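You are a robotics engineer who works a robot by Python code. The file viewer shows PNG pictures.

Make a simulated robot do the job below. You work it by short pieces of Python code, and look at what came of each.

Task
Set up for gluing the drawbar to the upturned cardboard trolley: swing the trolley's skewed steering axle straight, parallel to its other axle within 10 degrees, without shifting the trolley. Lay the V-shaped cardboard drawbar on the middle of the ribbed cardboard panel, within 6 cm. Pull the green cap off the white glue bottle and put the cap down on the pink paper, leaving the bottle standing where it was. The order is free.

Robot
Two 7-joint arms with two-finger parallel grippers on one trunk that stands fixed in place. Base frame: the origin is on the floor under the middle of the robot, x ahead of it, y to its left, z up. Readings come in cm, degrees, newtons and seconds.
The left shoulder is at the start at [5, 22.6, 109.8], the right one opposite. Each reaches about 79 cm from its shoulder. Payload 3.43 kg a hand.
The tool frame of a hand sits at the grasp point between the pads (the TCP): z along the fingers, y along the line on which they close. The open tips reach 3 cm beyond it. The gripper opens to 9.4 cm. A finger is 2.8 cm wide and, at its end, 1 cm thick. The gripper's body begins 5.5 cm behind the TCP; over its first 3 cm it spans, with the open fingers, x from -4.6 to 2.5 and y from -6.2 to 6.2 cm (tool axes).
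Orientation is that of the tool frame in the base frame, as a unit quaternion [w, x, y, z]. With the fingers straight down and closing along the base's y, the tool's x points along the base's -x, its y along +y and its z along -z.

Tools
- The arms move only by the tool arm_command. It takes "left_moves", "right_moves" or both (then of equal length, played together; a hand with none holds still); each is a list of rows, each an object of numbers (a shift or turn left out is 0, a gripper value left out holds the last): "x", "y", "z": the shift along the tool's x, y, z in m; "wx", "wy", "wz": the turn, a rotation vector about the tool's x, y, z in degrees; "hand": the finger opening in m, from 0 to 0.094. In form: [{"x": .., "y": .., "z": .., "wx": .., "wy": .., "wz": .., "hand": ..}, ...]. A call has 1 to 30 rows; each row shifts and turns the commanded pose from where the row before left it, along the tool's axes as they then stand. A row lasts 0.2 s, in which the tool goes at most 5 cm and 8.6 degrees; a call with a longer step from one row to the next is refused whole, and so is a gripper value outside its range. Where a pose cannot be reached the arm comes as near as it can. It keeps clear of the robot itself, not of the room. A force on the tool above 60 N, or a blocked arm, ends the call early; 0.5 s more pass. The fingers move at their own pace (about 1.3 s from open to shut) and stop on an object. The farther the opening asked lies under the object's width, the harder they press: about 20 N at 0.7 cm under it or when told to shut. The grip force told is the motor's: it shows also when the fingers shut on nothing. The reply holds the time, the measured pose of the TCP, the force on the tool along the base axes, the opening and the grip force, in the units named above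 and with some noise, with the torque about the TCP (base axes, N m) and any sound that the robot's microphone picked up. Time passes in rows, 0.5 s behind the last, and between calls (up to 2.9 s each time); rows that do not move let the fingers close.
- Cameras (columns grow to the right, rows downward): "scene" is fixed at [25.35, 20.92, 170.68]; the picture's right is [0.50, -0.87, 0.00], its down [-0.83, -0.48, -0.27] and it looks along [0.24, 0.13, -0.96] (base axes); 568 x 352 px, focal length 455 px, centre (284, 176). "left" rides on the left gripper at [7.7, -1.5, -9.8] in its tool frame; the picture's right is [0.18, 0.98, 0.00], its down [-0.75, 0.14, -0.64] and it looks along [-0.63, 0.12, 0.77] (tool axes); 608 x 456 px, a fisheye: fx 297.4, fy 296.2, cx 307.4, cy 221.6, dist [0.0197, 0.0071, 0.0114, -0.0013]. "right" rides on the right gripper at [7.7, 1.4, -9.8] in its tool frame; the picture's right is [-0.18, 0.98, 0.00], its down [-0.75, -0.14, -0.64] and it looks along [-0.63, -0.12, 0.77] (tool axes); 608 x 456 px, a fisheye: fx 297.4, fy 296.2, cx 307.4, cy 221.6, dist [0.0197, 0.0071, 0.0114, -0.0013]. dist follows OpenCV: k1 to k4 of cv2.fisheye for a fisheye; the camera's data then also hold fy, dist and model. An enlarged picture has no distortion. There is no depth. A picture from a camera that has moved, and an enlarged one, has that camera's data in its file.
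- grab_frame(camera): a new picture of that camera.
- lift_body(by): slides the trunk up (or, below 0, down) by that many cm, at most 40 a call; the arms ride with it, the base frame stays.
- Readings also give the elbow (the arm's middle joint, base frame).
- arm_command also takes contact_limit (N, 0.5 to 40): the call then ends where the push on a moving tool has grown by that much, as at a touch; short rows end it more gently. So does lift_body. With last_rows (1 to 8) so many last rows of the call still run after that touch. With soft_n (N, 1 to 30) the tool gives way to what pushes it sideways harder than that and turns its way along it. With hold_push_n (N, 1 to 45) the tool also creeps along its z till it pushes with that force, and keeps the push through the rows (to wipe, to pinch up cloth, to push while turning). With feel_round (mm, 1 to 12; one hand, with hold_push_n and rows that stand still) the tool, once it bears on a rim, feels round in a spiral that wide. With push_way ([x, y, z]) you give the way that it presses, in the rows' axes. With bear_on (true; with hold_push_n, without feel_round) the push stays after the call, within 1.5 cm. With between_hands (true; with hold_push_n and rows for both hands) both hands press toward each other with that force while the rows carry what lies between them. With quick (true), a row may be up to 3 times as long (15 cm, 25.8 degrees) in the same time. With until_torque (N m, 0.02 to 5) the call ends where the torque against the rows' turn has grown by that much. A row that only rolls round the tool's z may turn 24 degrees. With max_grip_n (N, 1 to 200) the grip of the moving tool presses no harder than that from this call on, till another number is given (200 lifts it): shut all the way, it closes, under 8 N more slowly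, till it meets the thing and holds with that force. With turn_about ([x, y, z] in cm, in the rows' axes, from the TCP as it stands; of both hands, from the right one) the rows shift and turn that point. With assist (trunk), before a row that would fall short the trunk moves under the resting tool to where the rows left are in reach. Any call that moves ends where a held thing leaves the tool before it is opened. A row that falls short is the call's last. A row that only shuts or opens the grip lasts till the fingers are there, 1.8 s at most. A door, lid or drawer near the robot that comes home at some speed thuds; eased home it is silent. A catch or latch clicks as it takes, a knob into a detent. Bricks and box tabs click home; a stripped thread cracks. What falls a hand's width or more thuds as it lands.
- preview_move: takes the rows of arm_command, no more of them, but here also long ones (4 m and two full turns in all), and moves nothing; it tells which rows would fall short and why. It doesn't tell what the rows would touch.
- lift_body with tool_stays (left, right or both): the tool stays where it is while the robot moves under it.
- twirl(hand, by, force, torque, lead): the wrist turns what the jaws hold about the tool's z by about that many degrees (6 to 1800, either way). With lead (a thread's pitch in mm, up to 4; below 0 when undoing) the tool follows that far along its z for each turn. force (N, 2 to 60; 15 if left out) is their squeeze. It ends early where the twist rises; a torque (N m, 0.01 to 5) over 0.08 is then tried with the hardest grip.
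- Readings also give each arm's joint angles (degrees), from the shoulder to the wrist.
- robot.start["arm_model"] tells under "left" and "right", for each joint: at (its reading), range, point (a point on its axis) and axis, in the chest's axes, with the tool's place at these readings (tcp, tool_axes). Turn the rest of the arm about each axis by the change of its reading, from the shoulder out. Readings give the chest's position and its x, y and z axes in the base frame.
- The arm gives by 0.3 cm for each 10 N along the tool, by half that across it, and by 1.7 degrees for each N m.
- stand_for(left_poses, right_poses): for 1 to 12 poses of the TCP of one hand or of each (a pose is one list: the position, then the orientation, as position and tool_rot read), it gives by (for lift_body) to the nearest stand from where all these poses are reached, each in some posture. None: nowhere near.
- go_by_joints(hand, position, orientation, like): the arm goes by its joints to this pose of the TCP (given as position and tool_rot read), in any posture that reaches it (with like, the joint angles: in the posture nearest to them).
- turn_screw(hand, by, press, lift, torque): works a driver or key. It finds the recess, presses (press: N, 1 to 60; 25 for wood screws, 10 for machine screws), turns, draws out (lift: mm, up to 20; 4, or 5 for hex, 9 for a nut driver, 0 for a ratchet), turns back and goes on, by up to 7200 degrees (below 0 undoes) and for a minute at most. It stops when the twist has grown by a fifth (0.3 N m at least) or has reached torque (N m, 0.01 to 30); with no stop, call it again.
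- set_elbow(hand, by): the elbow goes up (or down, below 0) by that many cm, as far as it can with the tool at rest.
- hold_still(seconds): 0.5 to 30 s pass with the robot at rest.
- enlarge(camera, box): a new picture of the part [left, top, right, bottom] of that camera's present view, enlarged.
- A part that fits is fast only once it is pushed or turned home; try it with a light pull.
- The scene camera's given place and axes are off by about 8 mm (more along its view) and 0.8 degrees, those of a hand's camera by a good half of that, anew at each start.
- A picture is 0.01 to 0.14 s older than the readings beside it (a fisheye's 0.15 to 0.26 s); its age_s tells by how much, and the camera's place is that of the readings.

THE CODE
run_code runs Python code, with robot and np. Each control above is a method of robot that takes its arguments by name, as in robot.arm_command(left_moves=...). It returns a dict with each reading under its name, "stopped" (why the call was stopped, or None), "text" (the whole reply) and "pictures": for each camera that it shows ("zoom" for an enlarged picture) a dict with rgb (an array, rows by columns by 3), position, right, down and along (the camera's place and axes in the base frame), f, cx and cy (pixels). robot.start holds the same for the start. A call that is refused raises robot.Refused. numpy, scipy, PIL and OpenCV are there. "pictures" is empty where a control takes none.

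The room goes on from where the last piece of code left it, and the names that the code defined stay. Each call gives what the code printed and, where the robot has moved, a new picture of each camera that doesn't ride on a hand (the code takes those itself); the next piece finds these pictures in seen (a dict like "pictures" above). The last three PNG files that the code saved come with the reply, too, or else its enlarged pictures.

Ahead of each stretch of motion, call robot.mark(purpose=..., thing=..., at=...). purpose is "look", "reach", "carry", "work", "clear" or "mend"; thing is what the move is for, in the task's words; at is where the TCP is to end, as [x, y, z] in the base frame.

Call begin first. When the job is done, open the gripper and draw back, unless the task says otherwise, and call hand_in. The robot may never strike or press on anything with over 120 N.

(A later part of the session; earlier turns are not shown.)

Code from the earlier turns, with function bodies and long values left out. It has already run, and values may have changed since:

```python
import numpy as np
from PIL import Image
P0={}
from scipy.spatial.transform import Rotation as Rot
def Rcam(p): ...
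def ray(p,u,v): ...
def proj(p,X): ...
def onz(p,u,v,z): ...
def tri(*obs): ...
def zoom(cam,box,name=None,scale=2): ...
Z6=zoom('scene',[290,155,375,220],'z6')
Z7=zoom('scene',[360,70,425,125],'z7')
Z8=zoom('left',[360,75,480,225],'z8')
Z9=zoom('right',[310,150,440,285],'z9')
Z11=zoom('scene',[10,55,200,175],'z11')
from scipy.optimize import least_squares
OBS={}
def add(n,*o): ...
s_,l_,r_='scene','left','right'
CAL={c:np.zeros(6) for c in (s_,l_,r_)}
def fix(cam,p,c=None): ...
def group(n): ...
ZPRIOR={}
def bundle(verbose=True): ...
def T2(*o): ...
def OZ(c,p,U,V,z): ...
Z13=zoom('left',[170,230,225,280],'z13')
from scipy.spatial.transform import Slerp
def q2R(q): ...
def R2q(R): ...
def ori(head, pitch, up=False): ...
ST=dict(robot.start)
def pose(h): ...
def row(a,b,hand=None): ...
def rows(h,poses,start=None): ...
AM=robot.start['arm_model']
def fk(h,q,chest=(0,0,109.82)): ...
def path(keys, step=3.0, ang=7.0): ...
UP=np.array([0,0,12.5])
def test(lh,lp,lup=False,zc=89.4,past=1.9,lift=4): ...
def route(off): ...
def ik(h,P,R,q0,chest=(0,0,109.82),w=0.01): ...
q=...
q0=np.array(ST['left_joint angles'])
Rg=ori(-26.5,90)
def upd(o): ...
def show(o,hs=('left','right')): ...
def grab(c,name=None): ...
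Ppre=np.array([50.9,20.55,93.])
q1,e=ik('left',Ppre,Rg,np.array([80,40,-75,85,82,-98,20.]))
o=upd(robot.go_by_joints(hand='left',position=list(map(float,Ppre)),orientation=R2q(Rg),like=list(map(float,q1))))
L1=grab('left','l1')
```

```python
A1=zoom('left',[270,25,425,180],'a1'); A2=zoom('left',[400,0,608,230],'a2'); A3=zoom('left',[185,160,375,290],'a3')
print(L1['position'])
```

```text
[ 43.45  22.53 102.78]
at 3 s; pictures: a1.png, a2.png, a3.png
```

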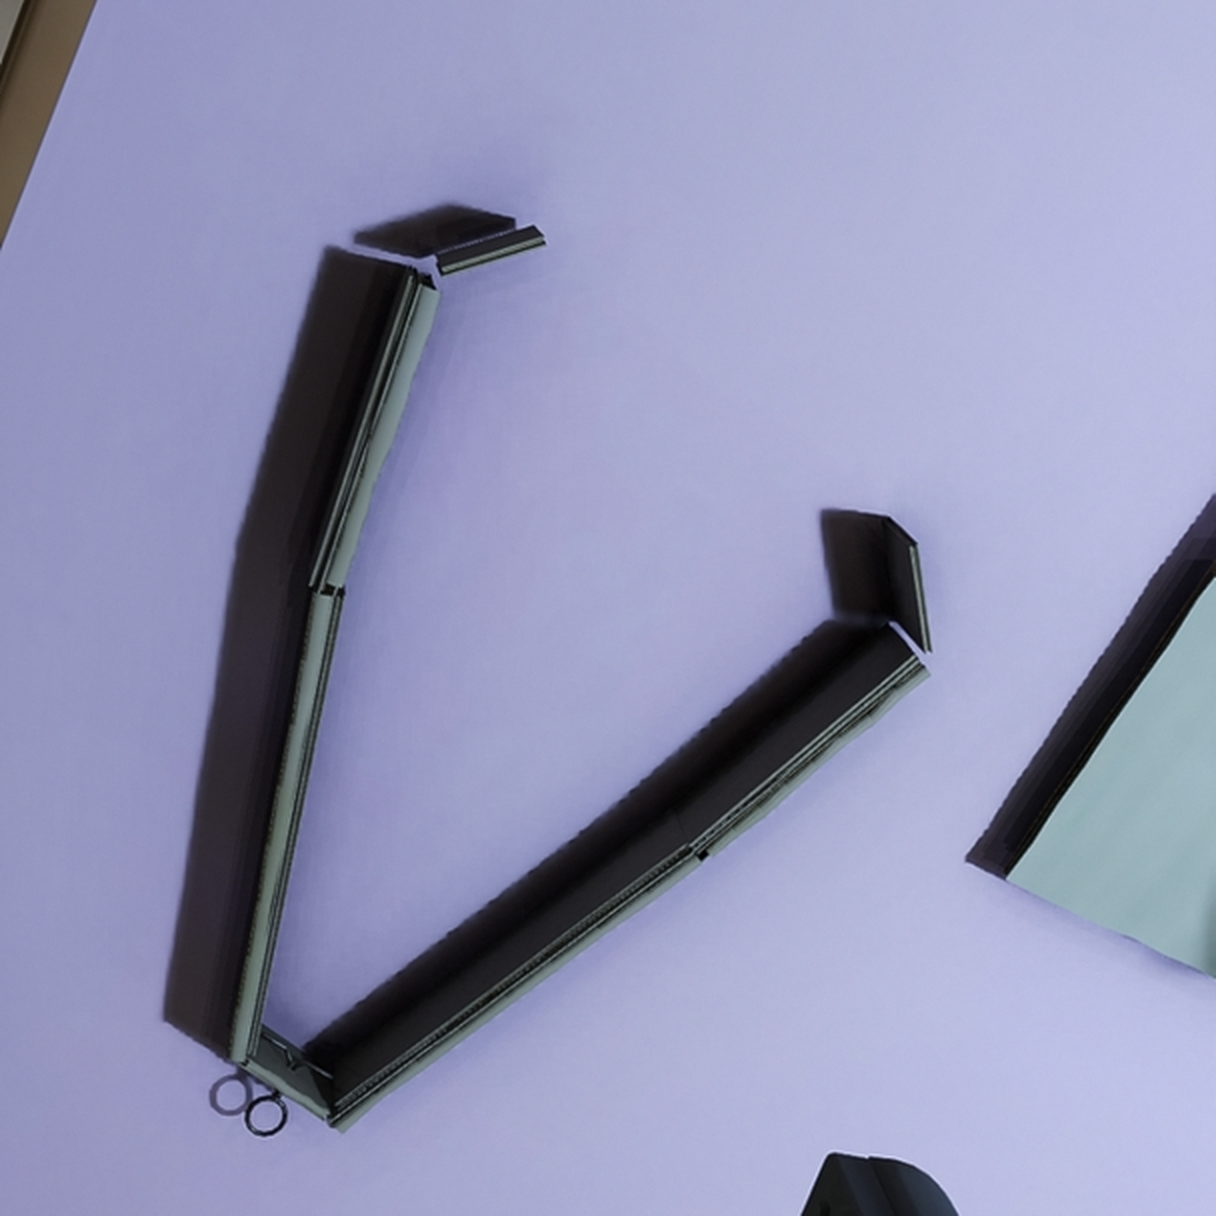

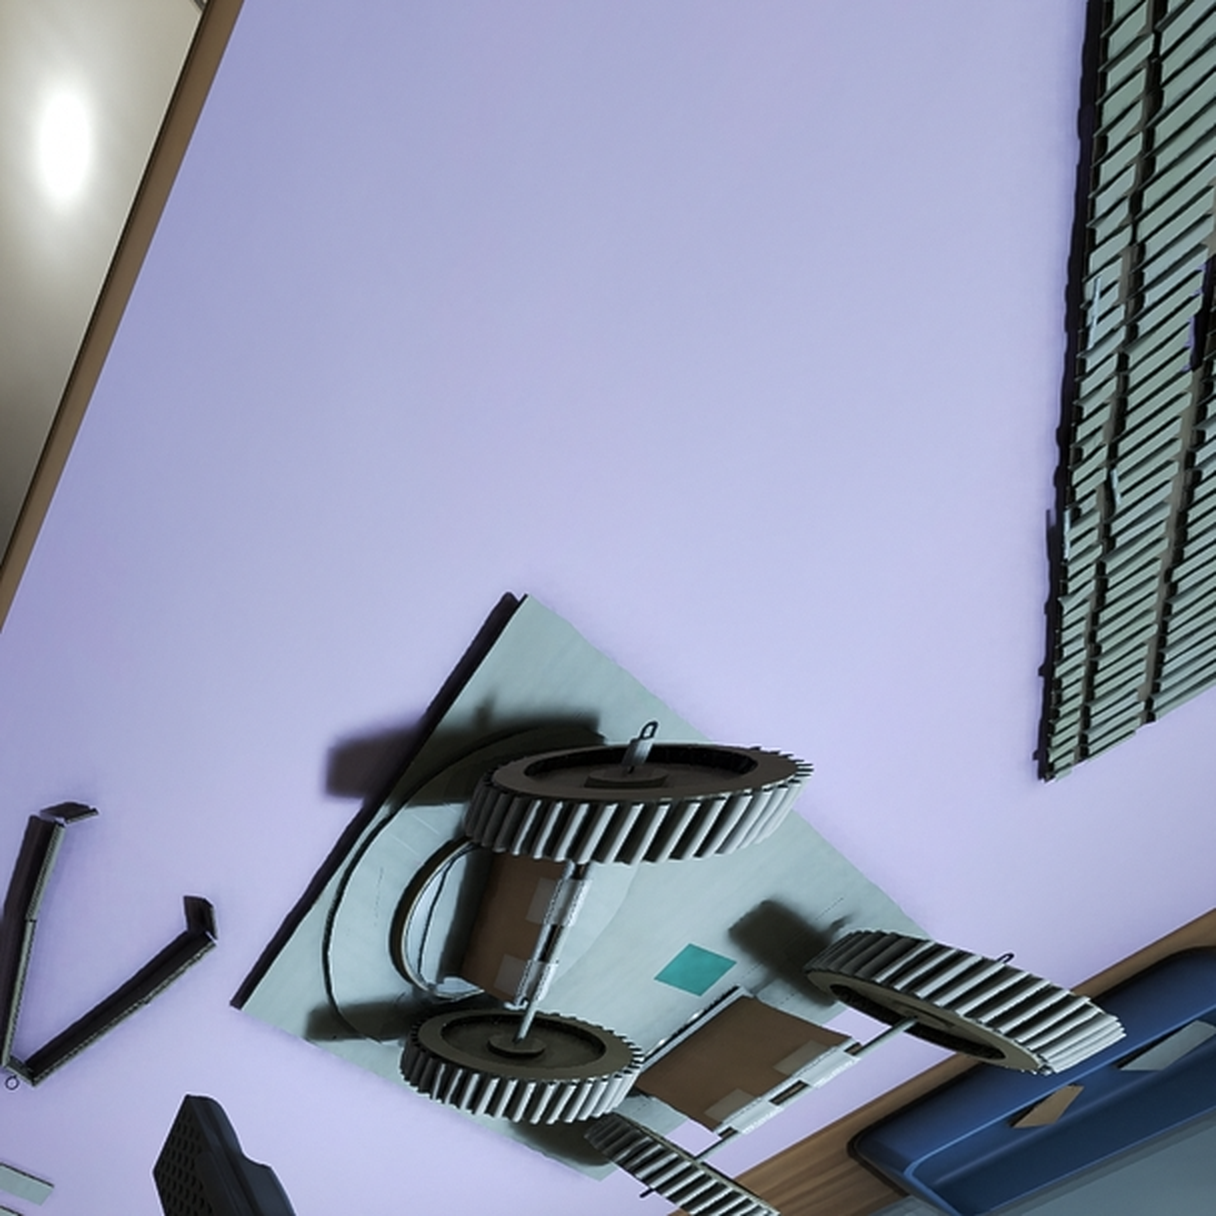

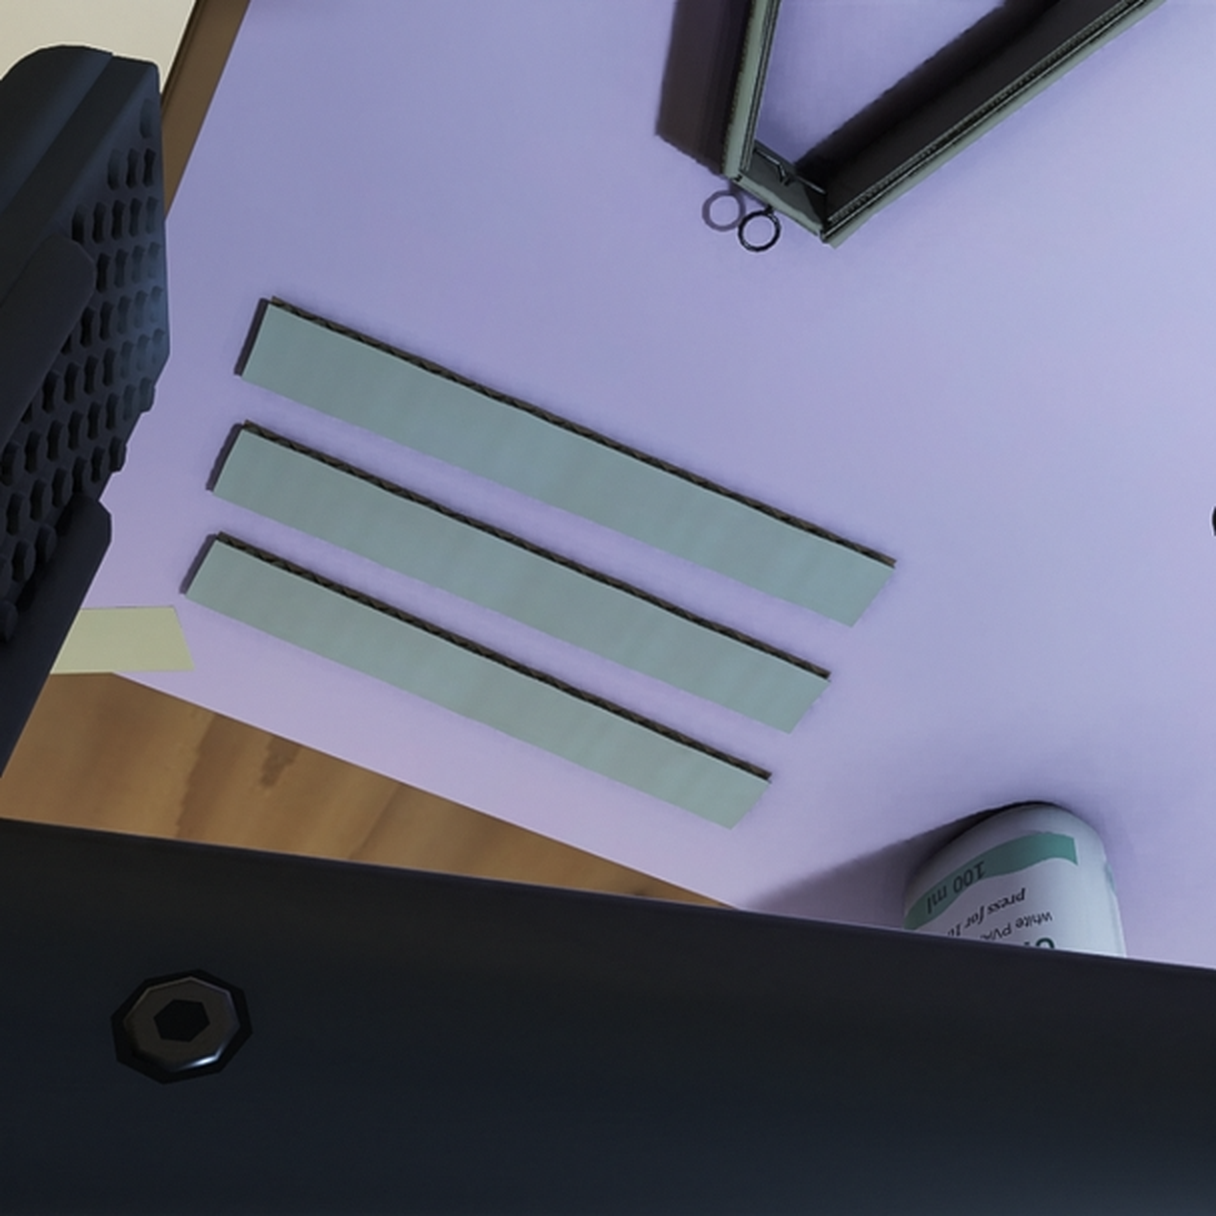

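```python
add('d_farend',(l_,A1,929,673)); add('d_farj',(l_,A1,703,855)); add('d_nearj',(l_,A1,329,590)); add('d_tab',(l_,A1,545,243))
add('T_nr',(l_,A1,1006,878),(l_,A2,242,1009)); add('T_nl',(l_,A2,528,596)); add('T_fr',(l_,A2,599,1180))
add('t_nl',(l_,A2,692,943)); add('t_fl',(l_,A2,737,961)); add('t_fr',(l_,A2,702,996)); add('t_nr',(l_,A2,654,978))
add('ax_loop',(l_,A2,651,724)); add('ax_far',(l_,A2,519,1043)); add('rax_loop',(l_,A2,1011,955))
add('s1nl',(l_,A3,270,304)); add('s1nr',(l_,A3,243,376)); add('s1fl',(l_,A3,895,568)); add('s1fr',(l_,A3,851,627))
add('s3nl',(l_,A3,218,541)); add('s3nr',(l_,A3,187,595)); add('s3fl',(l_,A3,770,781)); add('s3fr',(l_,A3,731,829))
add('g1',(l_,A3,175,605)); add('g2',(l_,A3,194,669))
add('b_lowtop',(s_,Z7,416,504),(r_,Z9,957,806),(l_,A3,1077,864),(l_,Z13,733,610))
add('b_lowbot',(s_,Z7,405,524),(r_,Z9,945,783),(l_,A3,1073,838),(l_,Z13,746,570))
add('b_top',(s_,Z7,478,384),(r_,Z9,1030,978))
add('d_ring',(s_,Z6,845,222),(l_,A1,266,1114),(l_,A3,759,231))
PT=bundle()
print([ (a['position'],a['along']) for a in (L1,A1,A2,A3)])
for U,V in[(329,590),(300,780),(246,1060),(425,283)]: print(OZ(l_,A1,U,V,PT['d_nearj'][2]))
print(OZ(l_,A1,290,760,PT['d_nearj'][2]),OZ(l_,A1,318,764,PT['d_nearj'][2]))
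```

```text
rms 0.6384048060419858 {'scene': array([-0.07,  0.76, -1.93, -0.28, -1.14, -0.32]), 'left': array([ 0.19, -0.26, -0.81,  0.6 ,  0.07,  0.35]), 'right': array([-0.5 , -0.14,  0.31, -0.12,  0.24, -0.72])} z [76.09 74.83 75.07] [0.34 0.35 0.34 0.36 0.29 0.34]
t_fl [60.07 52.95 76.06] [0.04, 0.05, 0.06, 0.03]
t_fr [61.5  52.11 76.1 ] [0.02, 0.04, 0.02, 0.06]
t_nr [59.89 49.53 76.08] [0.03, 0.01, 0.07, 0.05]
t_nl [58.49 50.44 76.11] [0.03, 0.05, 0.03, 0.05]
p_fl [63.79 49.91 76.08] [0.0, 0.0]
p_fr [65.24 48.99 76.09] [0.01, 0.01]
p_nr [63.58 46.52 76.09] [0.01, 0.01]
p_nl [62.14 47.42 76.09] [0.01, 0.01]
T_nl [44.2  40.13 75.8 ] [0.1, 0.06, 0.01, 0.05]
T_nr [56.38 30.44 75.88] [0.05, 0.06, 0.01, 0.03, 0.04, 0.07]
T_fl [61.54 61.39 76.1 ] [0.06, 0.06]
T_fr [73.44 51.69 76.1 ] [0.01, 0.01, 0.02]
s1fl [65.84 18.55 75.07] [0.02, 0.02, 0.03]
s1fr [67.17 17.35 75.08] [0.01, 0.01, 0.02]
s1nr [58.16  7.81 75.06] [0.02, 0.04, 0.05]
s1nl [56.85  9.03 75.06] [0.05, 0.03, 0.04]
s3fl [71.2  14.39 75.07] [0.0, 0.01, 0.01]
s3fr [72.52 13.12 75.09] [0.01, 0.02, 0.03]
s3nr [62.79  4.23 75.06] [0.02, 0.03, 0.05]
s3nl [61.6   5.55 75.06] [0.03, 0.02, 0.02]
g1 [63.17  3.68 74.82] [0.03, 0.06, 0.07]
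g2 [64.91  3.24 74.83] [0.04, 0.03, 0.07]
sA1 [40.62 78.9  75.06] [0.01, 0.01]
sA2 [37.67 76.17 75.07] [0.02, 0.02]
sA3 [28.5  85.98 75.06] [0.02, 0.02]
sA4 [31.38 88.7  75.05] [0.03, 0.03]
sB1 [36.73 75.76 75.06] [0.0, 0.0]
sB2 [34.07 72.87 75.07] [0.04, 0.04]
sB3 [24.04 81.77 75.06] [0.02, 0.02]
sB4 [26.68 84.76 75.06] [0.01, 0.01]
g3 [52.63 84.88 74.83] [0.03, 0.03]
g4 [47.7  85.08 74.83] [0.02, 0.02]
g5 [47.76 86.85 74.83] [0.01, 0.01]
pan_fl [49.41 72.09 75.09] [0.0, 0.0]
pan_fr [55.29 61.82 75.41] [0.07, 0.07]
ax_loop [47.94 41.17 81.18] [0.05, 0.04, 0.02, 0.05]
ax_far [58.17 40.21 81.27] [0.06, 0.07, 0.05, 0.12]
rax_loop [59.26 57.12 81.21] [0.06, 0.04, 0.04, 0.05]
rax_r [67.26 50.3  81.36] [0.0, 0.0]
d_farend [52.68 29.26 76.55] [0.01, 0.01, 0.01]
d_farj [54.45 25.85 76.59] [0.02, 0.01, 0.02]
d_nearj [49.4  21.37 76.57] [0.02, 0.01, 0.03]
d_tab [46.28 24.96 76.49] [0.01, 0.0, 0.01]
b_lowtop [73.62 20.78 77.  ] [0.02, 0.11, 0.04, 0.16]
b_lowbot [73.58 20.77 76.27] [0.05, 0.1, 0.02, 0.16]
b_top [73.58 20.77 81.98] [0.04, 0.04]
d_ring [57.45 18.15 75.58] [0.05, 0.04, 0.02]
[(array([ 43.45,  22.53, 102.78]), array([ 0.61, -0.17, -0.77])), (array([ 43.45,  22.53, 102.78]), array([ 0.61, -0.17, -0.77])), (array([ 43.45,  22.53, 102.78]), array([ 0.61, -0.17, -0.77])), (array([ 43.45,  22.53, 102.78]), array([ 0.61, -0.17, -0.77]))]
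[49.38 21.39 76.57]
[51.75 20.32 76.57]
[55.86 18.27 76.57]
[46.28 23.45 76.57]
[51.44 20.25 76.57] [51.6  20.63 76.57]
at 3 s; pictures: none, as the robot has not moved
```

```python
F1=zoom('left',[160,125,260,225],'f1'); F2=zoom('left',[345,155,445,255],'f2')
F3=zoom('right',[160,160,260,260]); F4=zoom('right',[370,125,470,225])
im=Image.fromarray(np.hstack([F3['rgb'],F4['rgb']])); im=Image.fromarray((255*(np.array(im)/255.)**0.6).astype('uint8')); im.save('f34.png')
```

```text
at 3 s; pictures: f1.png, f2.png, f34.png
```

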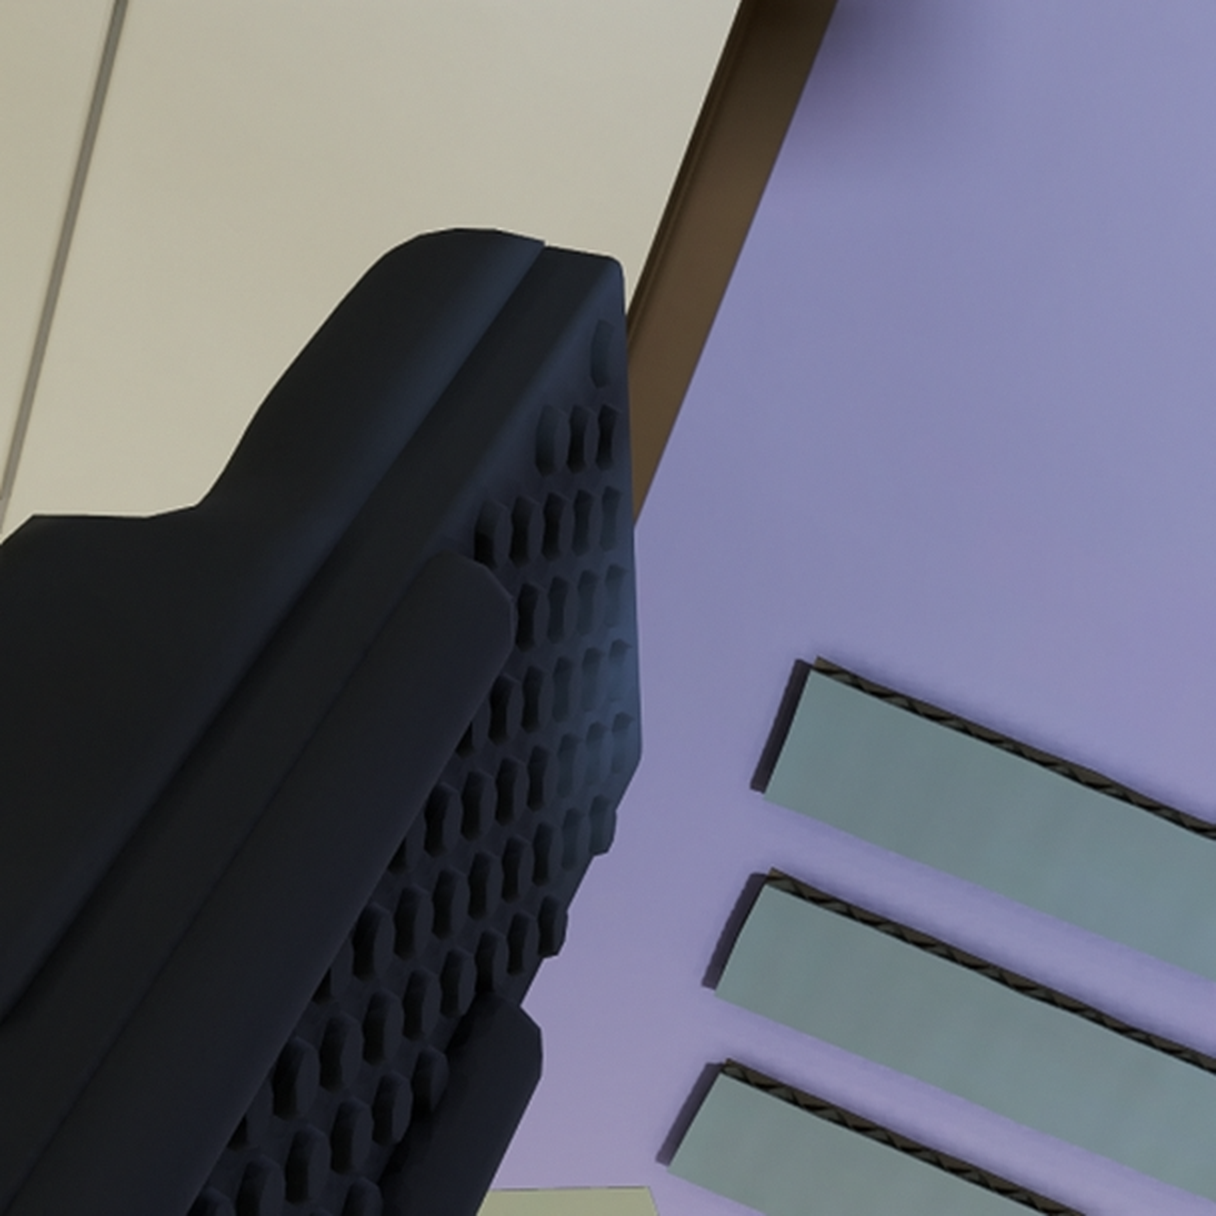

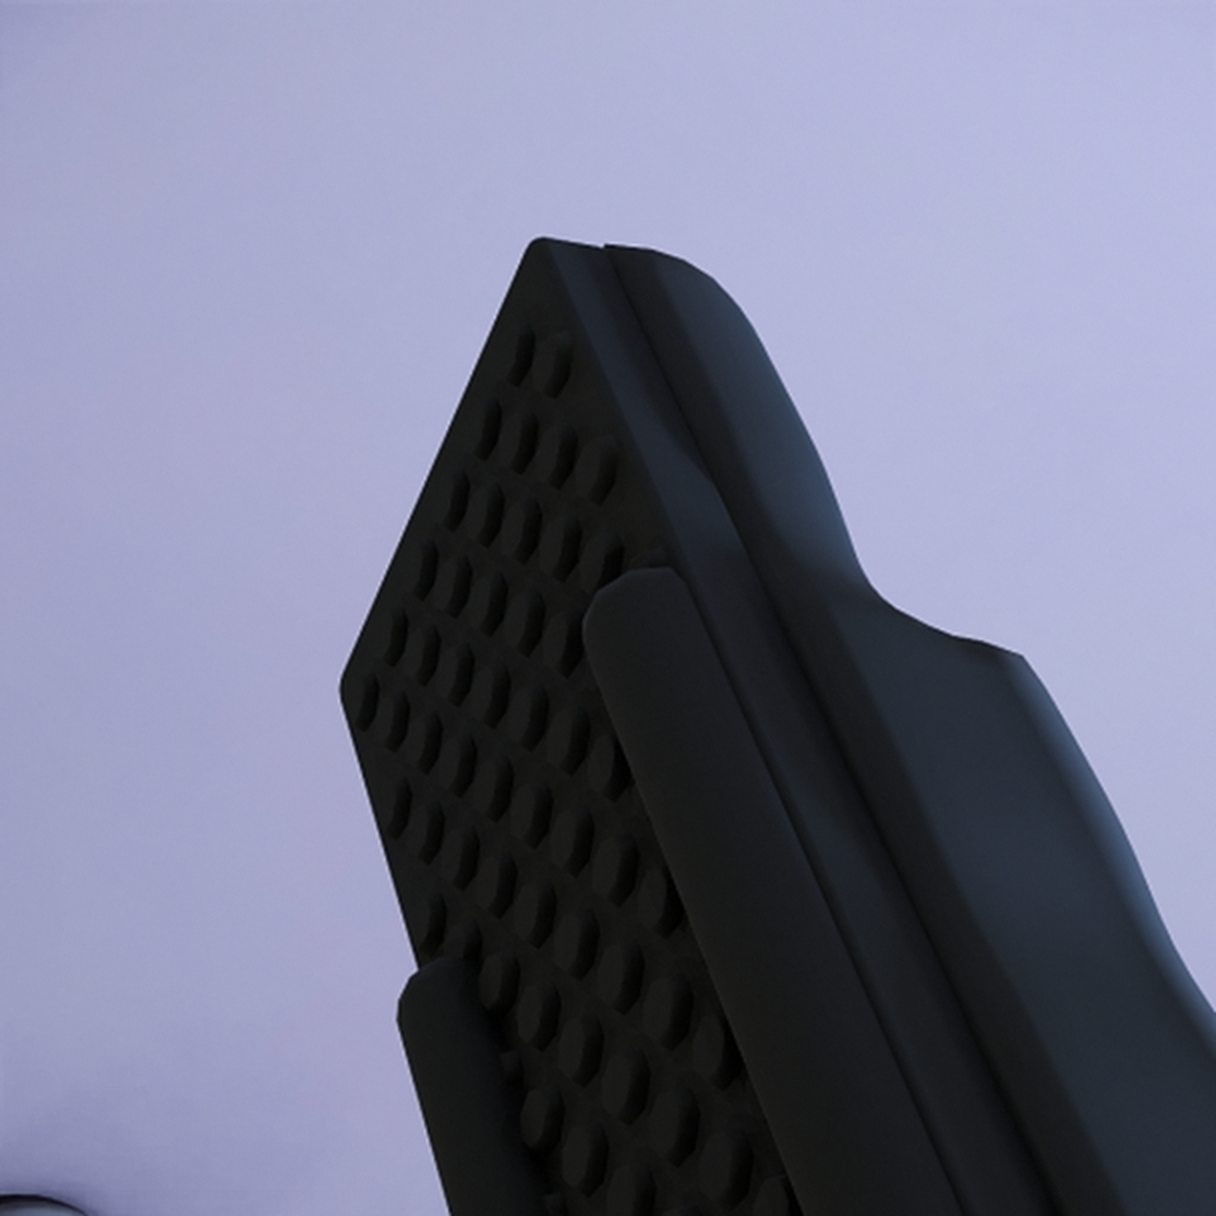

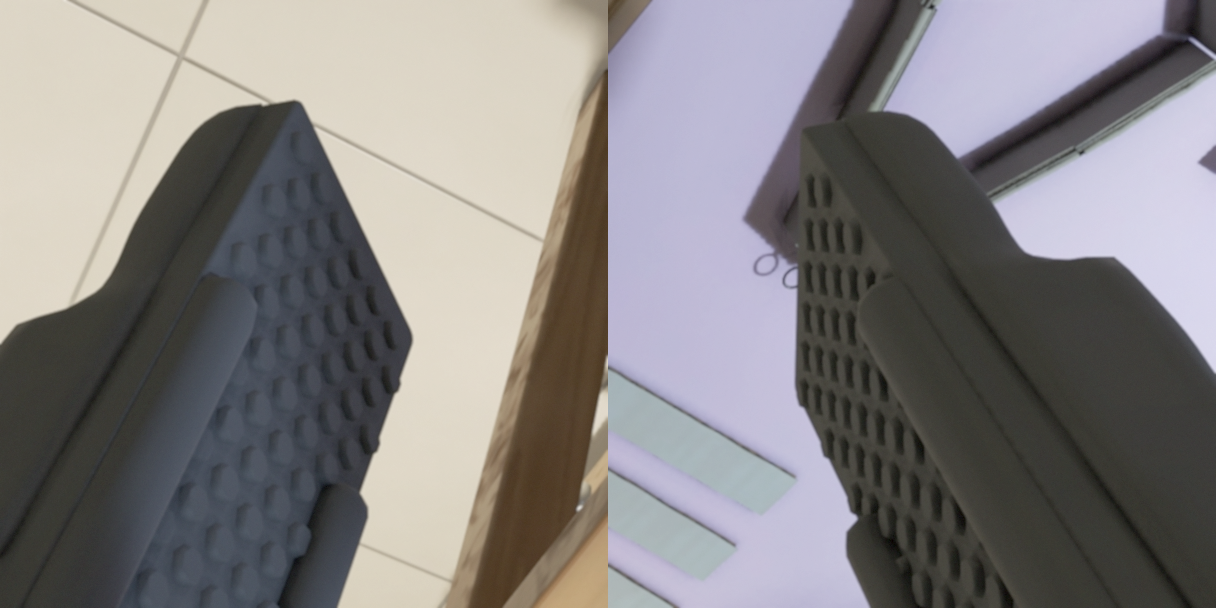

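```python
MOUNT={'left':(np.array([7.7,-1.5,-9.8]),None),'right':(np.array([7.7,1.4,-9.8]),None)}
# nominal mounts from the start readings
for h in ('left','right'):
    Rt=q2R(robot.start[h+'_tool_rot']); p=P0[h]
    MOUNT[h]=(Rt.T@(p['position']-np.array(robot.start[h+'_position'])),Rcam(p)@Rt); print(h,MOUNT[h])
def intool(h,p):
    q=dict(p); q['position']=MOUNT[h][0]; q['right'],q['down'],q['along']=MOUNT[h][1]; return q
TIP=[(l_,intool(l_,F1),622/2,256/2,1,-1,9.4),(l_,intool(l_,F1),642/2,762/2,-1,-1,9.4),(l_,intool(l_,F2),536/2,236/2,1,1,9.4),(l_,intool(l_,F2),338/2,690/2,-1,1,9.4),
     (r_,intool(r_,F3),300,99,1,-1,9.4),(r_,intool(r_,F3),414,338,-1,-1,9.4),(r_,intool(r_,F4),193,128,1,1,9.4),(r_,intool(r_,F4),187,388,-1,1,9.4)]
for c,p,u,v,sx,sy,w in TIP:
    print(c,onz(p,u,v,3.0),onz(fix(c,p),u,v,3.0))
VC={}
def vkey(c,p): return (c,)+tuple(np.round(p['position'],1))
def fx(c,p,cal=None,vc=None):
    cal=CAL[c] if cal is None else cal
    v=(VC if vc is None else vc).get(vkey(c,p),0)
    return fix(c,p,cal+v)
from scipy.sparse import lil_matrix
def bundle(verbose=True,sp=0.06,sa=0.12):
    names=list(OBS); X0=[tri(*[(fx(c,p),u,v) for c,p,u,v in OBS[n]])[0] for n in names]
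    views=sorted({vkey(c,p) for n in names for c,p,u,v in OBS[n] if c!=s_}); nv=len(views); o0=24+6*nv
    def res(x):
        cal={c:x[6*i:6*i+6] for i,c in enumerate((s_,l_,r_))}; zg=dict(deck=x[18],paper=x[19],strip=x[20]); X=x[o0:].reshape(-1,3); out=[]
        vc={k:x[24+6*i:30+6*i] for i,k in enumerate(views)}; cache={}
        for n,Xi in zip(names,X):
            for c,p,u,v in OBS[n]:
                k=id(p)
                if k not in cache: cache[k]=fx(c,p,cal[c],vc)
                q=cache[k]; d=np.linalg.norm(Xi-q['position'])
                out+=list((proj(q,Xi)-[u,v])/q['f']*d/0.05)
            g=group(n)
            if g: out.append((Xi[2]-zg[g])/0.04)
        for c,p,u,v,sx,sy,w in TIP:
            q=fix(c,p,cal[c]); out+=list((proj(q,[sx*x[21],sy*(w/2+x[22]),x[23]])-[u,v])/q['f']*15/0.025)
        out+=[(x[21]-1.35)/.1,(x[22]-.04)/.06,(x[23]-3.0)/.05]
        out+=list(cal[s_][:3]/[.5,.5,.9])+list(cal[s_][3:]/.6)
        for c in(l_,r_): out+=list(cal[c][:3]/.3)+list(cal[c][3:]/.35)
        for k in views: out+=list(vc[k][:3]/sp)+list(vc[k][3:]/sa)
        out.append((zg['strip']-zg['paper']-0.25)/0.1)
        for g,(z,sg) in ZPRIOR.items(): out.append((zg[g]-z)/sg)
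        return np.array(out)
    x0=np.r_[CAL[s_],CAL[l_],CAL[r_],76,75,75.3,1.35,.04,3.0,np.ravel([VC.get(k,np.zeros(6)) for k in views]),np.ravel(X0)]
    r=least_squares(res,x0,max_nfev=15)
    for i,c in enumerate((s_,l_,r_)): CAL[c]=r.x[6*i:6*i+6]
    for i,k in enumerate(views): VC[k]=r.x[24+6*i:30+6*i]
    PT=dict(zip(names,r.x[o0:].reshape(-1,3)))
    cov=np.linalg.inv(r.jac.T@r.jac)
    print('rms',np.sqrt(np.mean(r.fun**2)),CAL,'z',r.x[18:24],'sd',np.sqrt(np.diag(cov))[18:24]); print(VC)
    if verbose:
        for n in names:
            if n[0] in 'Tdabr' or n[:3]=='pan': print(n,PT[n],tri(*[(fx(c,p),u,v) for c,p,u,v in OBS[n]])[1])
    return PT
def T2(*o): return tri(*[(fx(c,p),U/2,V/2) for c,p,U,V in o])
def OZ(c,p,U,V,z): return onz(fx(c,p),U/2,V/2,z)
import time; t0=time.time(); PT=bundle(); print(time.time()-t0)
```

```text
left (array([ 7.77, -1.59, -9.85]), array([[ 0.18,  0.98, -0.  ],
       [-0.75,  0.14, -0.64],
       [-0.63,  0.12,  0.77]]))
right (array([ 7.82,  1.26, -9.73]), array([[-0.18,  0.98, -0.  ],
       [-0.75, -0.14, -0.64],
       [-0.63, -0.12,  0.77]]))
left [ 1.35 -5.23  3.  ] [ 1.66 -5.34  3.  ]
left [-1.32 -5.23  3.  ] [-1.15 -5.34  3.  ]
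left [1.29 4.01 3.  ] [1.65 4.27 3.  ]
left [-1.36  3.99  3.  ] [-1.13  4.28  3.  ]
right [ 1.5  -5.15  3.  ] [ 1.78 -5.48  3.  ]
right [-1.35 -5.15  3.  ] [-0.99 -5.51  3.  ]
right [1.59 4.76 3.  ] [1.72 4.16 3.  ]
right [-1.24  4.8   3.  ] [-1.03  4.16  3.  ]
rms 0.6576157248224241 {'scene': array([-0.08,  0.  , -1.55, -0.14, -1.05, -0.32]), 'left': array([ 0.7 ,  0.01, -0.48,  0.54,  0.19,  0.38]), 'right': array([ 0.23, -0.01,  0.61, -0.01,  0.22, -0.49])} z [75.88 74.97 75.21  1.38  0.08  3.  ] sd [0.19 0.19 0.19 0.02 0.04 0.05]
{('left', np.float64(22.3), np.float64(35.3), np.float64(120.9)): array([-0.05,  0.02,  0.02, -0.  ,  0.  , -0.19]), ('left', np.float64(43.4), np.float64(22.5), np.float64(102.8)): array([ 0.09, -0.06, -0.07,  0.03,  0.01,  0.24]), ('right', np.float64(32.7), np.float64(7.7), np.float64(116.5)): array([-0.06,  0.01,  0.04,  0.01,  0.11, -0.06])}
T_nl [44.61 40.57 75.57] [0.09, 0.05, 0.04, 0.02]
T_nr [56.78 30.86 75.77] [0.04, 0.03, 0.02, 0.03, 0.03, 0.05]
T_fl [61.96 61.84 75.83] [0.05, 0.05]
T_fr [73.81 52.12 75.89] [0.01, 0.03, 0.03]
pan_fl [49.76 72.4  75.13] [0.01, 0.01]
pan_fr [55.72 62.29 75.11] [0.08, 0.08]
ax_loop [48.36 41.61 80.98] [0.06, 0.02, 0.01, 0.06]
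ax_far [58.56 40.63 81.12] [0.05, 0.08, 0.07, 0.12]
rax_loop [59.65 57.54 80.99] [0.03, 0.02, 0.01, 0.02]
rax_r [67.65 50.69 81.22] [0.01, 0.01]
d_farend [53.08 29.66 76.48] [0.01, 0.01, 0.02]
d_farj [54.83 26.26 76.57] [0.01, 0.01, 0.02]
d_nearj [49.8  21.78 76.59] [0.01, 0.01, 0.0]
d_tab [46.69 25.36 76.46] [0.01, 0.01, 0.02]
b_lowtop [73.87 21.21 77.05] [0.02, 0.07, 0.01, 0.05]
b_lowbot [73.83 21.2  76.31] [0.03, 0.06, 0.02, 0.05]
b_top [73.87 21.23 81.99] [0.03, 0.03]
d_ring [57.73 18.6  75.82] [0.05, 0.04, 0.02]
3.9606239795684814
at 3 s; pictures: none, as the robot has not moved
```

```python
zt=76.58
dj=OZ(l_,A1,329,590,zt); da=OZ(l_,A1,246,1060,zt); de=OZ(l_,A1,425,283,zt); fe=OZ(l_,A1,920,665,zt); fa=OZ(l_,A1,338,1122,zt); fj=OZ(l_,A1,698,850,zt)
print(dj,da,de,fe,fa,fj,np.degrees(np.arctan2(*(da-dj)[[1,0]])))
print('thick',np.linalg.norm(OZ(l_,A1,290,760,zt)-OZ(l_,A1,318,764,zt)))
dcen=(da+de+fe+fa)/4; print('drawbar centre',dcen,'axis',np.degrees(np.arctan2(*((da+fa)/2-(de+fe)/2)[[1,0]])))
pc=[OZ(l_,Z8,232,412,75.3),OZ(l_,Z8,776,214,75.3),OZ(l_,Z8,803,1059,75.3),OZ(s_,Z11,1047,231,75.3)]; pcen=np.mean(pc,0); print(pc,pcen,np.degrees(np.arctan2(*(pc[2]-pc[1])[[1,0]])))
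PN=zoom('scene',[120,85,205,180],'pn')
```

```text
[49.8  21.78 76.58] [56.27 18.68 76.58] [46.7  23.83 76.58] [52.91 29.51 76.58] [57.75 19.84 76.58] [54.73 26.18 76.58] -25.590174081713062
thick 0.40998038549001165
drawbar centre [53.41 22.96 76.58] axis -45.805157421227634
[array([35.28, 49.67, 75.3 ]), array([29.09, 59.68, 75.3 ]), array([49.66, 72.28, 75.3 ]), array([55.79, 62.19, 75.3 ])] [42.45 60.96 75.3 ] 31.471366712400805
at 3 s; pictures: pn.png
```

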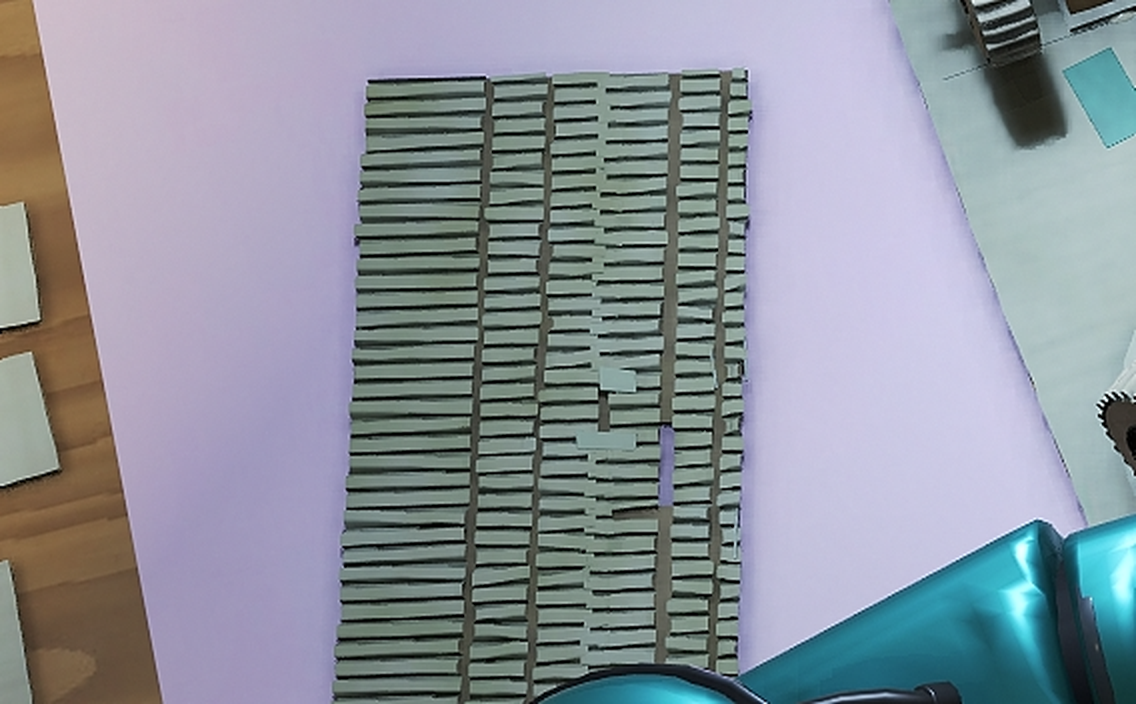

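```python
from scipy.interpolate import PchipInterpolator
def smooth(keys,n=None,vmax=4.0,wmax=7.5,hand=None):
    # flowing path through keys [(pos,R)], eased at both ends
    P=np.array([k[0] for k in keys],float); Rs=Rot.from_matrix([k[1] for k in keys])
    seg=[max(np.linalg.norm(P[i+1]-P[i])/vmax,np.degrees((Rs[i].inv()*Rs[i+1]).magnitude())/wmax,1e-3) for i in range(len(P)-1)]
    s=np.r_[0,np.cumsum(seg)]; f=PchipInterpolator(s,P) ; sl=Slerp(s,Rs)
    n0=n or int(np.ceil(s[-1]+2))
    for n in range(n0,60):
        v=np.minimum(np.minimum(np.arange(1,n+1),np.arange(n,0,-1))/3.,1.); u=np.cumsum(v)/v.sum()*s[-1]; u=np.minimum(u,s[-1])
        out=[(f(t),sl(t).as_matrix()) for t in u]
        pr=[(P[0],keys[0][1])]+out
        if max(np.linalg.norm(b[0]-a[0]) for a,b in zip(pr,pr[1:]))<4.8 and max(np.degrees(Rot.from_matrix(a[1].T@b[1]).magnitude()) for a,b in zip(pr,pr[1:]))<8.4: break
    if hand is not None: out=[(p,R,hand) for p,R in out]
    return out
def move(h,poses,**kw):
    o=upd(robot.arm_command(**{h+'_moves':rows(h,poses)},**kw)); show(o,(h,)); return o
u=(da-dj)/np.linalg.norm(da-dj); gp=dj+u*2.2; gp[2]=78.5; Rg=ori(-25.6,90); print(gp)
robot.mark(purpose='reach',thing='V-shaped cardboard drawbar',at=list(map(float,gp)))
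tr=smooth([pose('left'),(gp+[0,0,5],Rg),(gp,Rg)],n=9,hand=2.8)
print(robot.preview_move(left_moves=rows('left',tr))['text'])
o=move('left',tr)
L2=grab('left','l2')
```

```text
[51.78 20.83 78.5 ]
every row is in reach
stopped: None t 5.3 chest [0.04, 0.05, 109.13]
left [51.59, 20.74, 78.38] [0.001, 0.224, 0.975, 0.001] F [0.0, 1.1, 0.9] T [0.02, -0.02, 0.02] w 2.81 0.1 q [68.6, 36.9, -78.6, 80.8, 73.3, -85.5, 17.0] elb [28.99, 39.25, 100.57]
["left joints allow a turn about the tool's z of: [190.0, -160.0]"]
at 5 s; pictures: scene, l2.png
```

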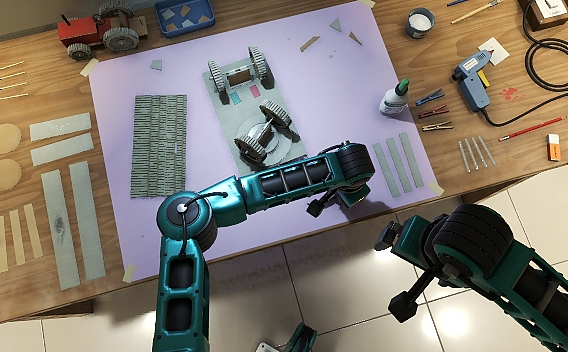

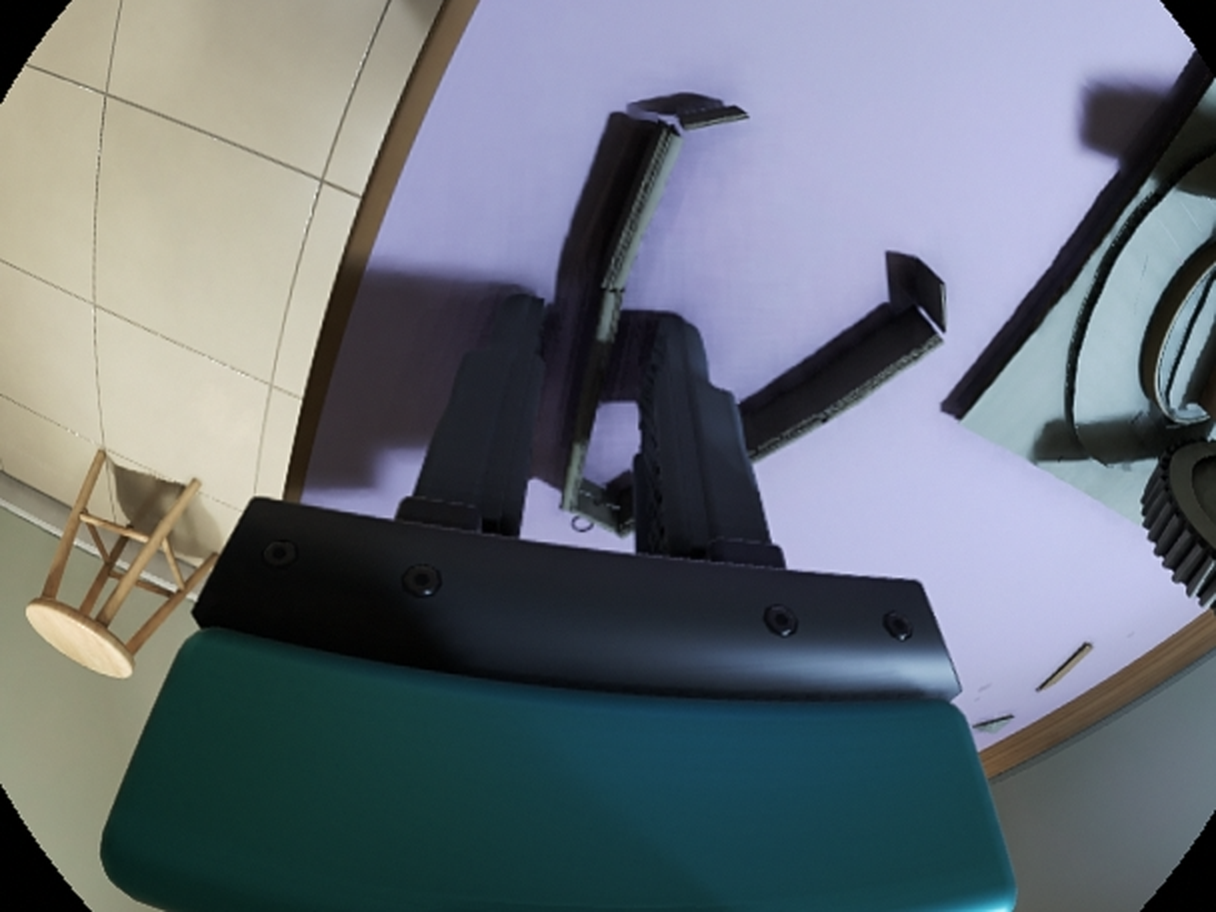

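```python
add('d_farend',(l_,L2,943,340)); add('d_nearj',(l_,L2,613,290)); add('d_tab',(l_,L2,749,116)); add('d_ring',(l_,L2,582,523)); add('T_nr',(l_,L2,958,419))
PT=bundle()
CMD={'left':(gp-(np.array([51.02,20.54,93.09])-Ppre),Rg),'right':pose('right')}
def move(h,poses,**kw):
    o=upd(robot.arm_command(**{h+'_moves':rows(h,poses,CMD[h])},**kw)); show(o,(h,))
    CMD[h]=(np.array(poses[-1][0],float),poses[-1][1]) if not o['stopped'] and not ({'hold_push_n','soft_n'}&set(kw)) else pose(h)
    return o
def grip(h,w,**kw):
    o=upd(robot.arm_command(**{h+'_moves':[{'hand':w/100}]},**kw)); show(o,(h,)); return o
o=grip('left',0.0,max_grip_n=12)
L3=grab('left','l3')
```

```text
rms 0.6702493998553927 {'scene': array([ 0.02, -0.21, -1.54,  0.05, -0.94, -0.35]), 'left': array([ 0.7 ,  0.05, -0.47,  0.38,  0.19,  0.36]), 'right': array([ 0.24,  0.04,  0.62, -0.2 ,  0.24, -0.46])} z [75.78 74.86 75.11  1.37  0.08  3.  ] sd [0.18 0.18 0.17 0.02 0.04 0.05]
{('left', np.float64(22.3), np.float64(35.3), np.float64(120.9)): array([-0.04,  0.01,  0.  , -0.03, -0.04, -0.19]), ('left', np.float64(43.4), np.float64(22.5), np.float64(102.8)): array([ 0.1 , -0.12, -0.08, -0.06,  0.04,  0.31]), ('right', np.float64(32.7), np.float64(7.7), np.float64(116.5)): array([-0.05, -0.  ,  0.03, -0.03,  0.11, -0.05]), ('left', np.float64(44.1), np.float64(22.7), np.float64(88.2)): array([-0.01,  0.09,  0.03,  0.11,  0.  , -0.07])}
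T_nl [44.47 40.6  75.53] [0.09, 0.05, 0.04, 0.02]
T_nr [56.66 30.9  75.63] [0.05, 0.01, 0.03, 0.04, 0.04, 0.05, 0.07]
T_fl [61.82 61.87 75.73] [0.04, 0.04]
T_fr [73.67 52.15 75.74] [0.01, 0.03, 0.03]
pan_fl [49.64 72.46 75.03] [0.01, 0.01]
pan_fr [55.58 62.32 75.03] [0.08, 0.08]
ax_loop [48.24 41.64 80.92] [0.06, 0.02, 0.01, 0.05]
ax_far [58.45 40.66 81.03] [0.06, 0.08, 0.07, 0.12]
rax_loop [59.53 57.57 80.89] [0.03, 0.01, 0.01, 0.01]
rax_r [67.54 50.72 81.08] [0.01, 0.01]
d_farend [52.94 29.68 76.41] [0.01, 0.01, 0.03, 0.01]
d_farj [54.7  26.28 76.5 ] [0.02, 0.01, 0.02]
d_nearj [49.65 21.79 76.57] [0.02, 0.01, 0.01, 0.02]
d_tab [46.56 25.39 76.41] [0.01, 0.0, 0.03, 0.02]
b_lowtop [73.74 21.24 76.89] [0.01, 0.07, 0.01, 0.05]
b_lowbot [73.7  21.22 76.16] [0.03, 0.06, 0.02, 0.05]
b_top [73.75 21.25 81.84] [0.03, 0.03]
d_ring [57.5  18.64 75.96] [0.06, 0.05, 0.01, 0.03]
stopped: None t 6.5 chest [0.04, 0.05, 109.13]
left [51.58, 20.72, 78.35] [0.001, 0.224, 0.975, 0.001] F [-0.7, -0.1, -0.7] T [0.01, -0.02, -0.02] w 0.29 19.3 q [68.5, 36.9, -78.6, 80.9, 73.2, -85.5, 17.0] elb [28.81, 39.12, 100.21]
["left joints allow a turn about the tool's z of: [190.0, -160.0]"]
at 6 s; pictures: scene, l3.png
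```

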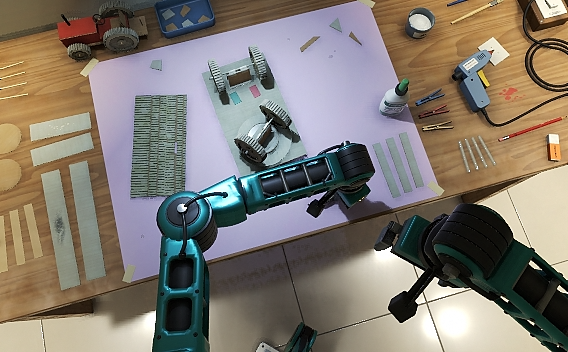

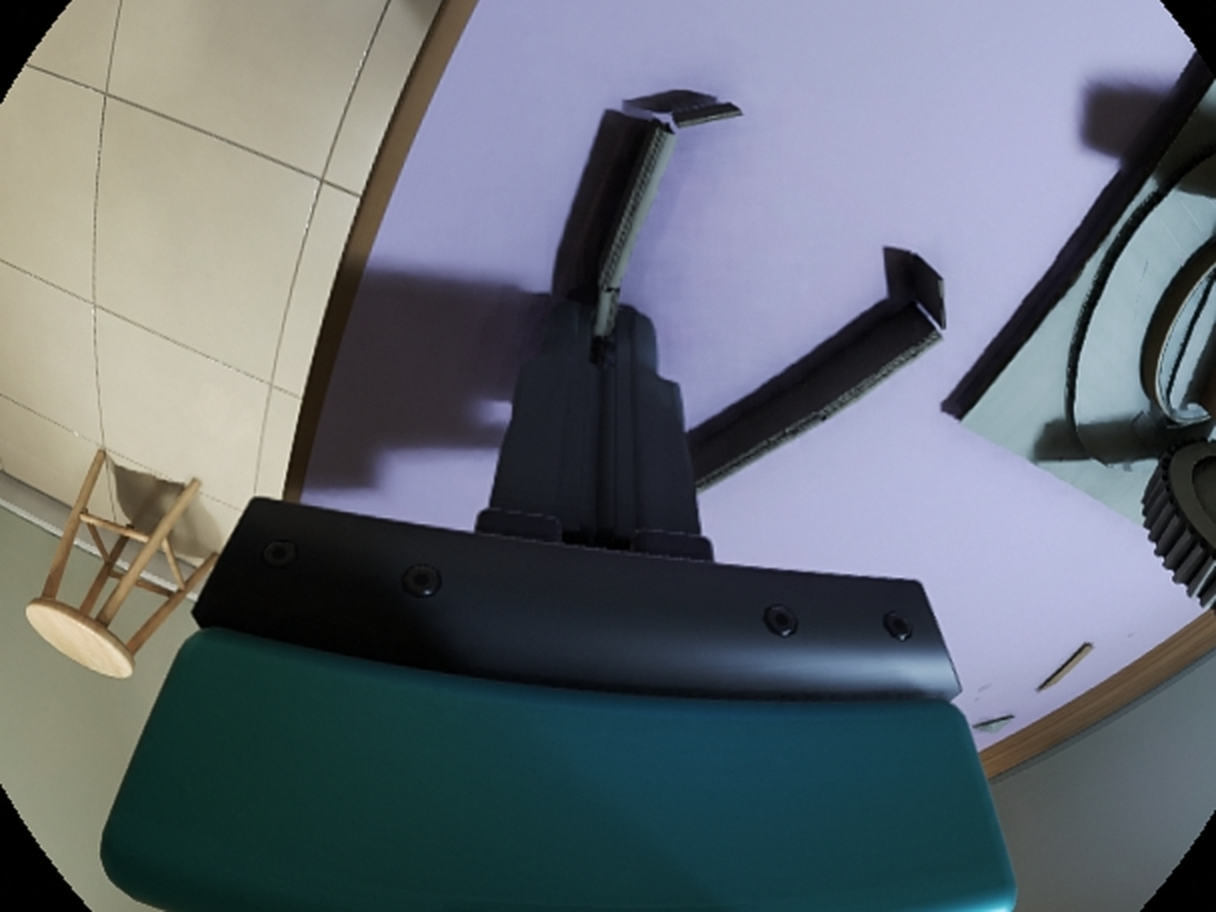

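```python
Rp=ori(51.7,90); pp=np.array([44.15,58.85,80.0])
robot.mark(purpose='carry',thing='V-shaped cardboard drawbar',at=[44.15,58.85,78.8])
p0=CMD['left'][0]
tr=smooth([CMD['left'],(p0+[-0.3,0.3,4],ori(-25,90)),(np.array([46.5,28,89.5]),ori(-6,90)),(np.array([42,42,91]),ori(24,90)),(np.array([43.6,56,87]),ori(48,90)),(pp+[0,0,2.5],Rp),(pp,Rp)])
print(len(tr),robot.preview_move(left_moves=rows('left',tr,CMD['left']))['text'])
o=move('left',tr)
L4=grab('left','l4')
```

```text
16 every row is in reach
stopped: None t 10.0 chest [-0.01, 0.09, 109.82]
left [44.35, 58.73, 79.92] [-0.001, -0.434, 0.901, 0.0] F [0.0, 0.1, -0.7] T [-0.01, 0.01, 0.01] w 0.29 12.6 q [62.5, 68.7, -70.6, 56.6, 85.4, -79.5, 38.1] elb [16.67, 50.31, 104.55]
["left joints allow a turn about the tool's z of: [210.0, -130.0]"]
at 10 s; pictures: scene, l4.png
```

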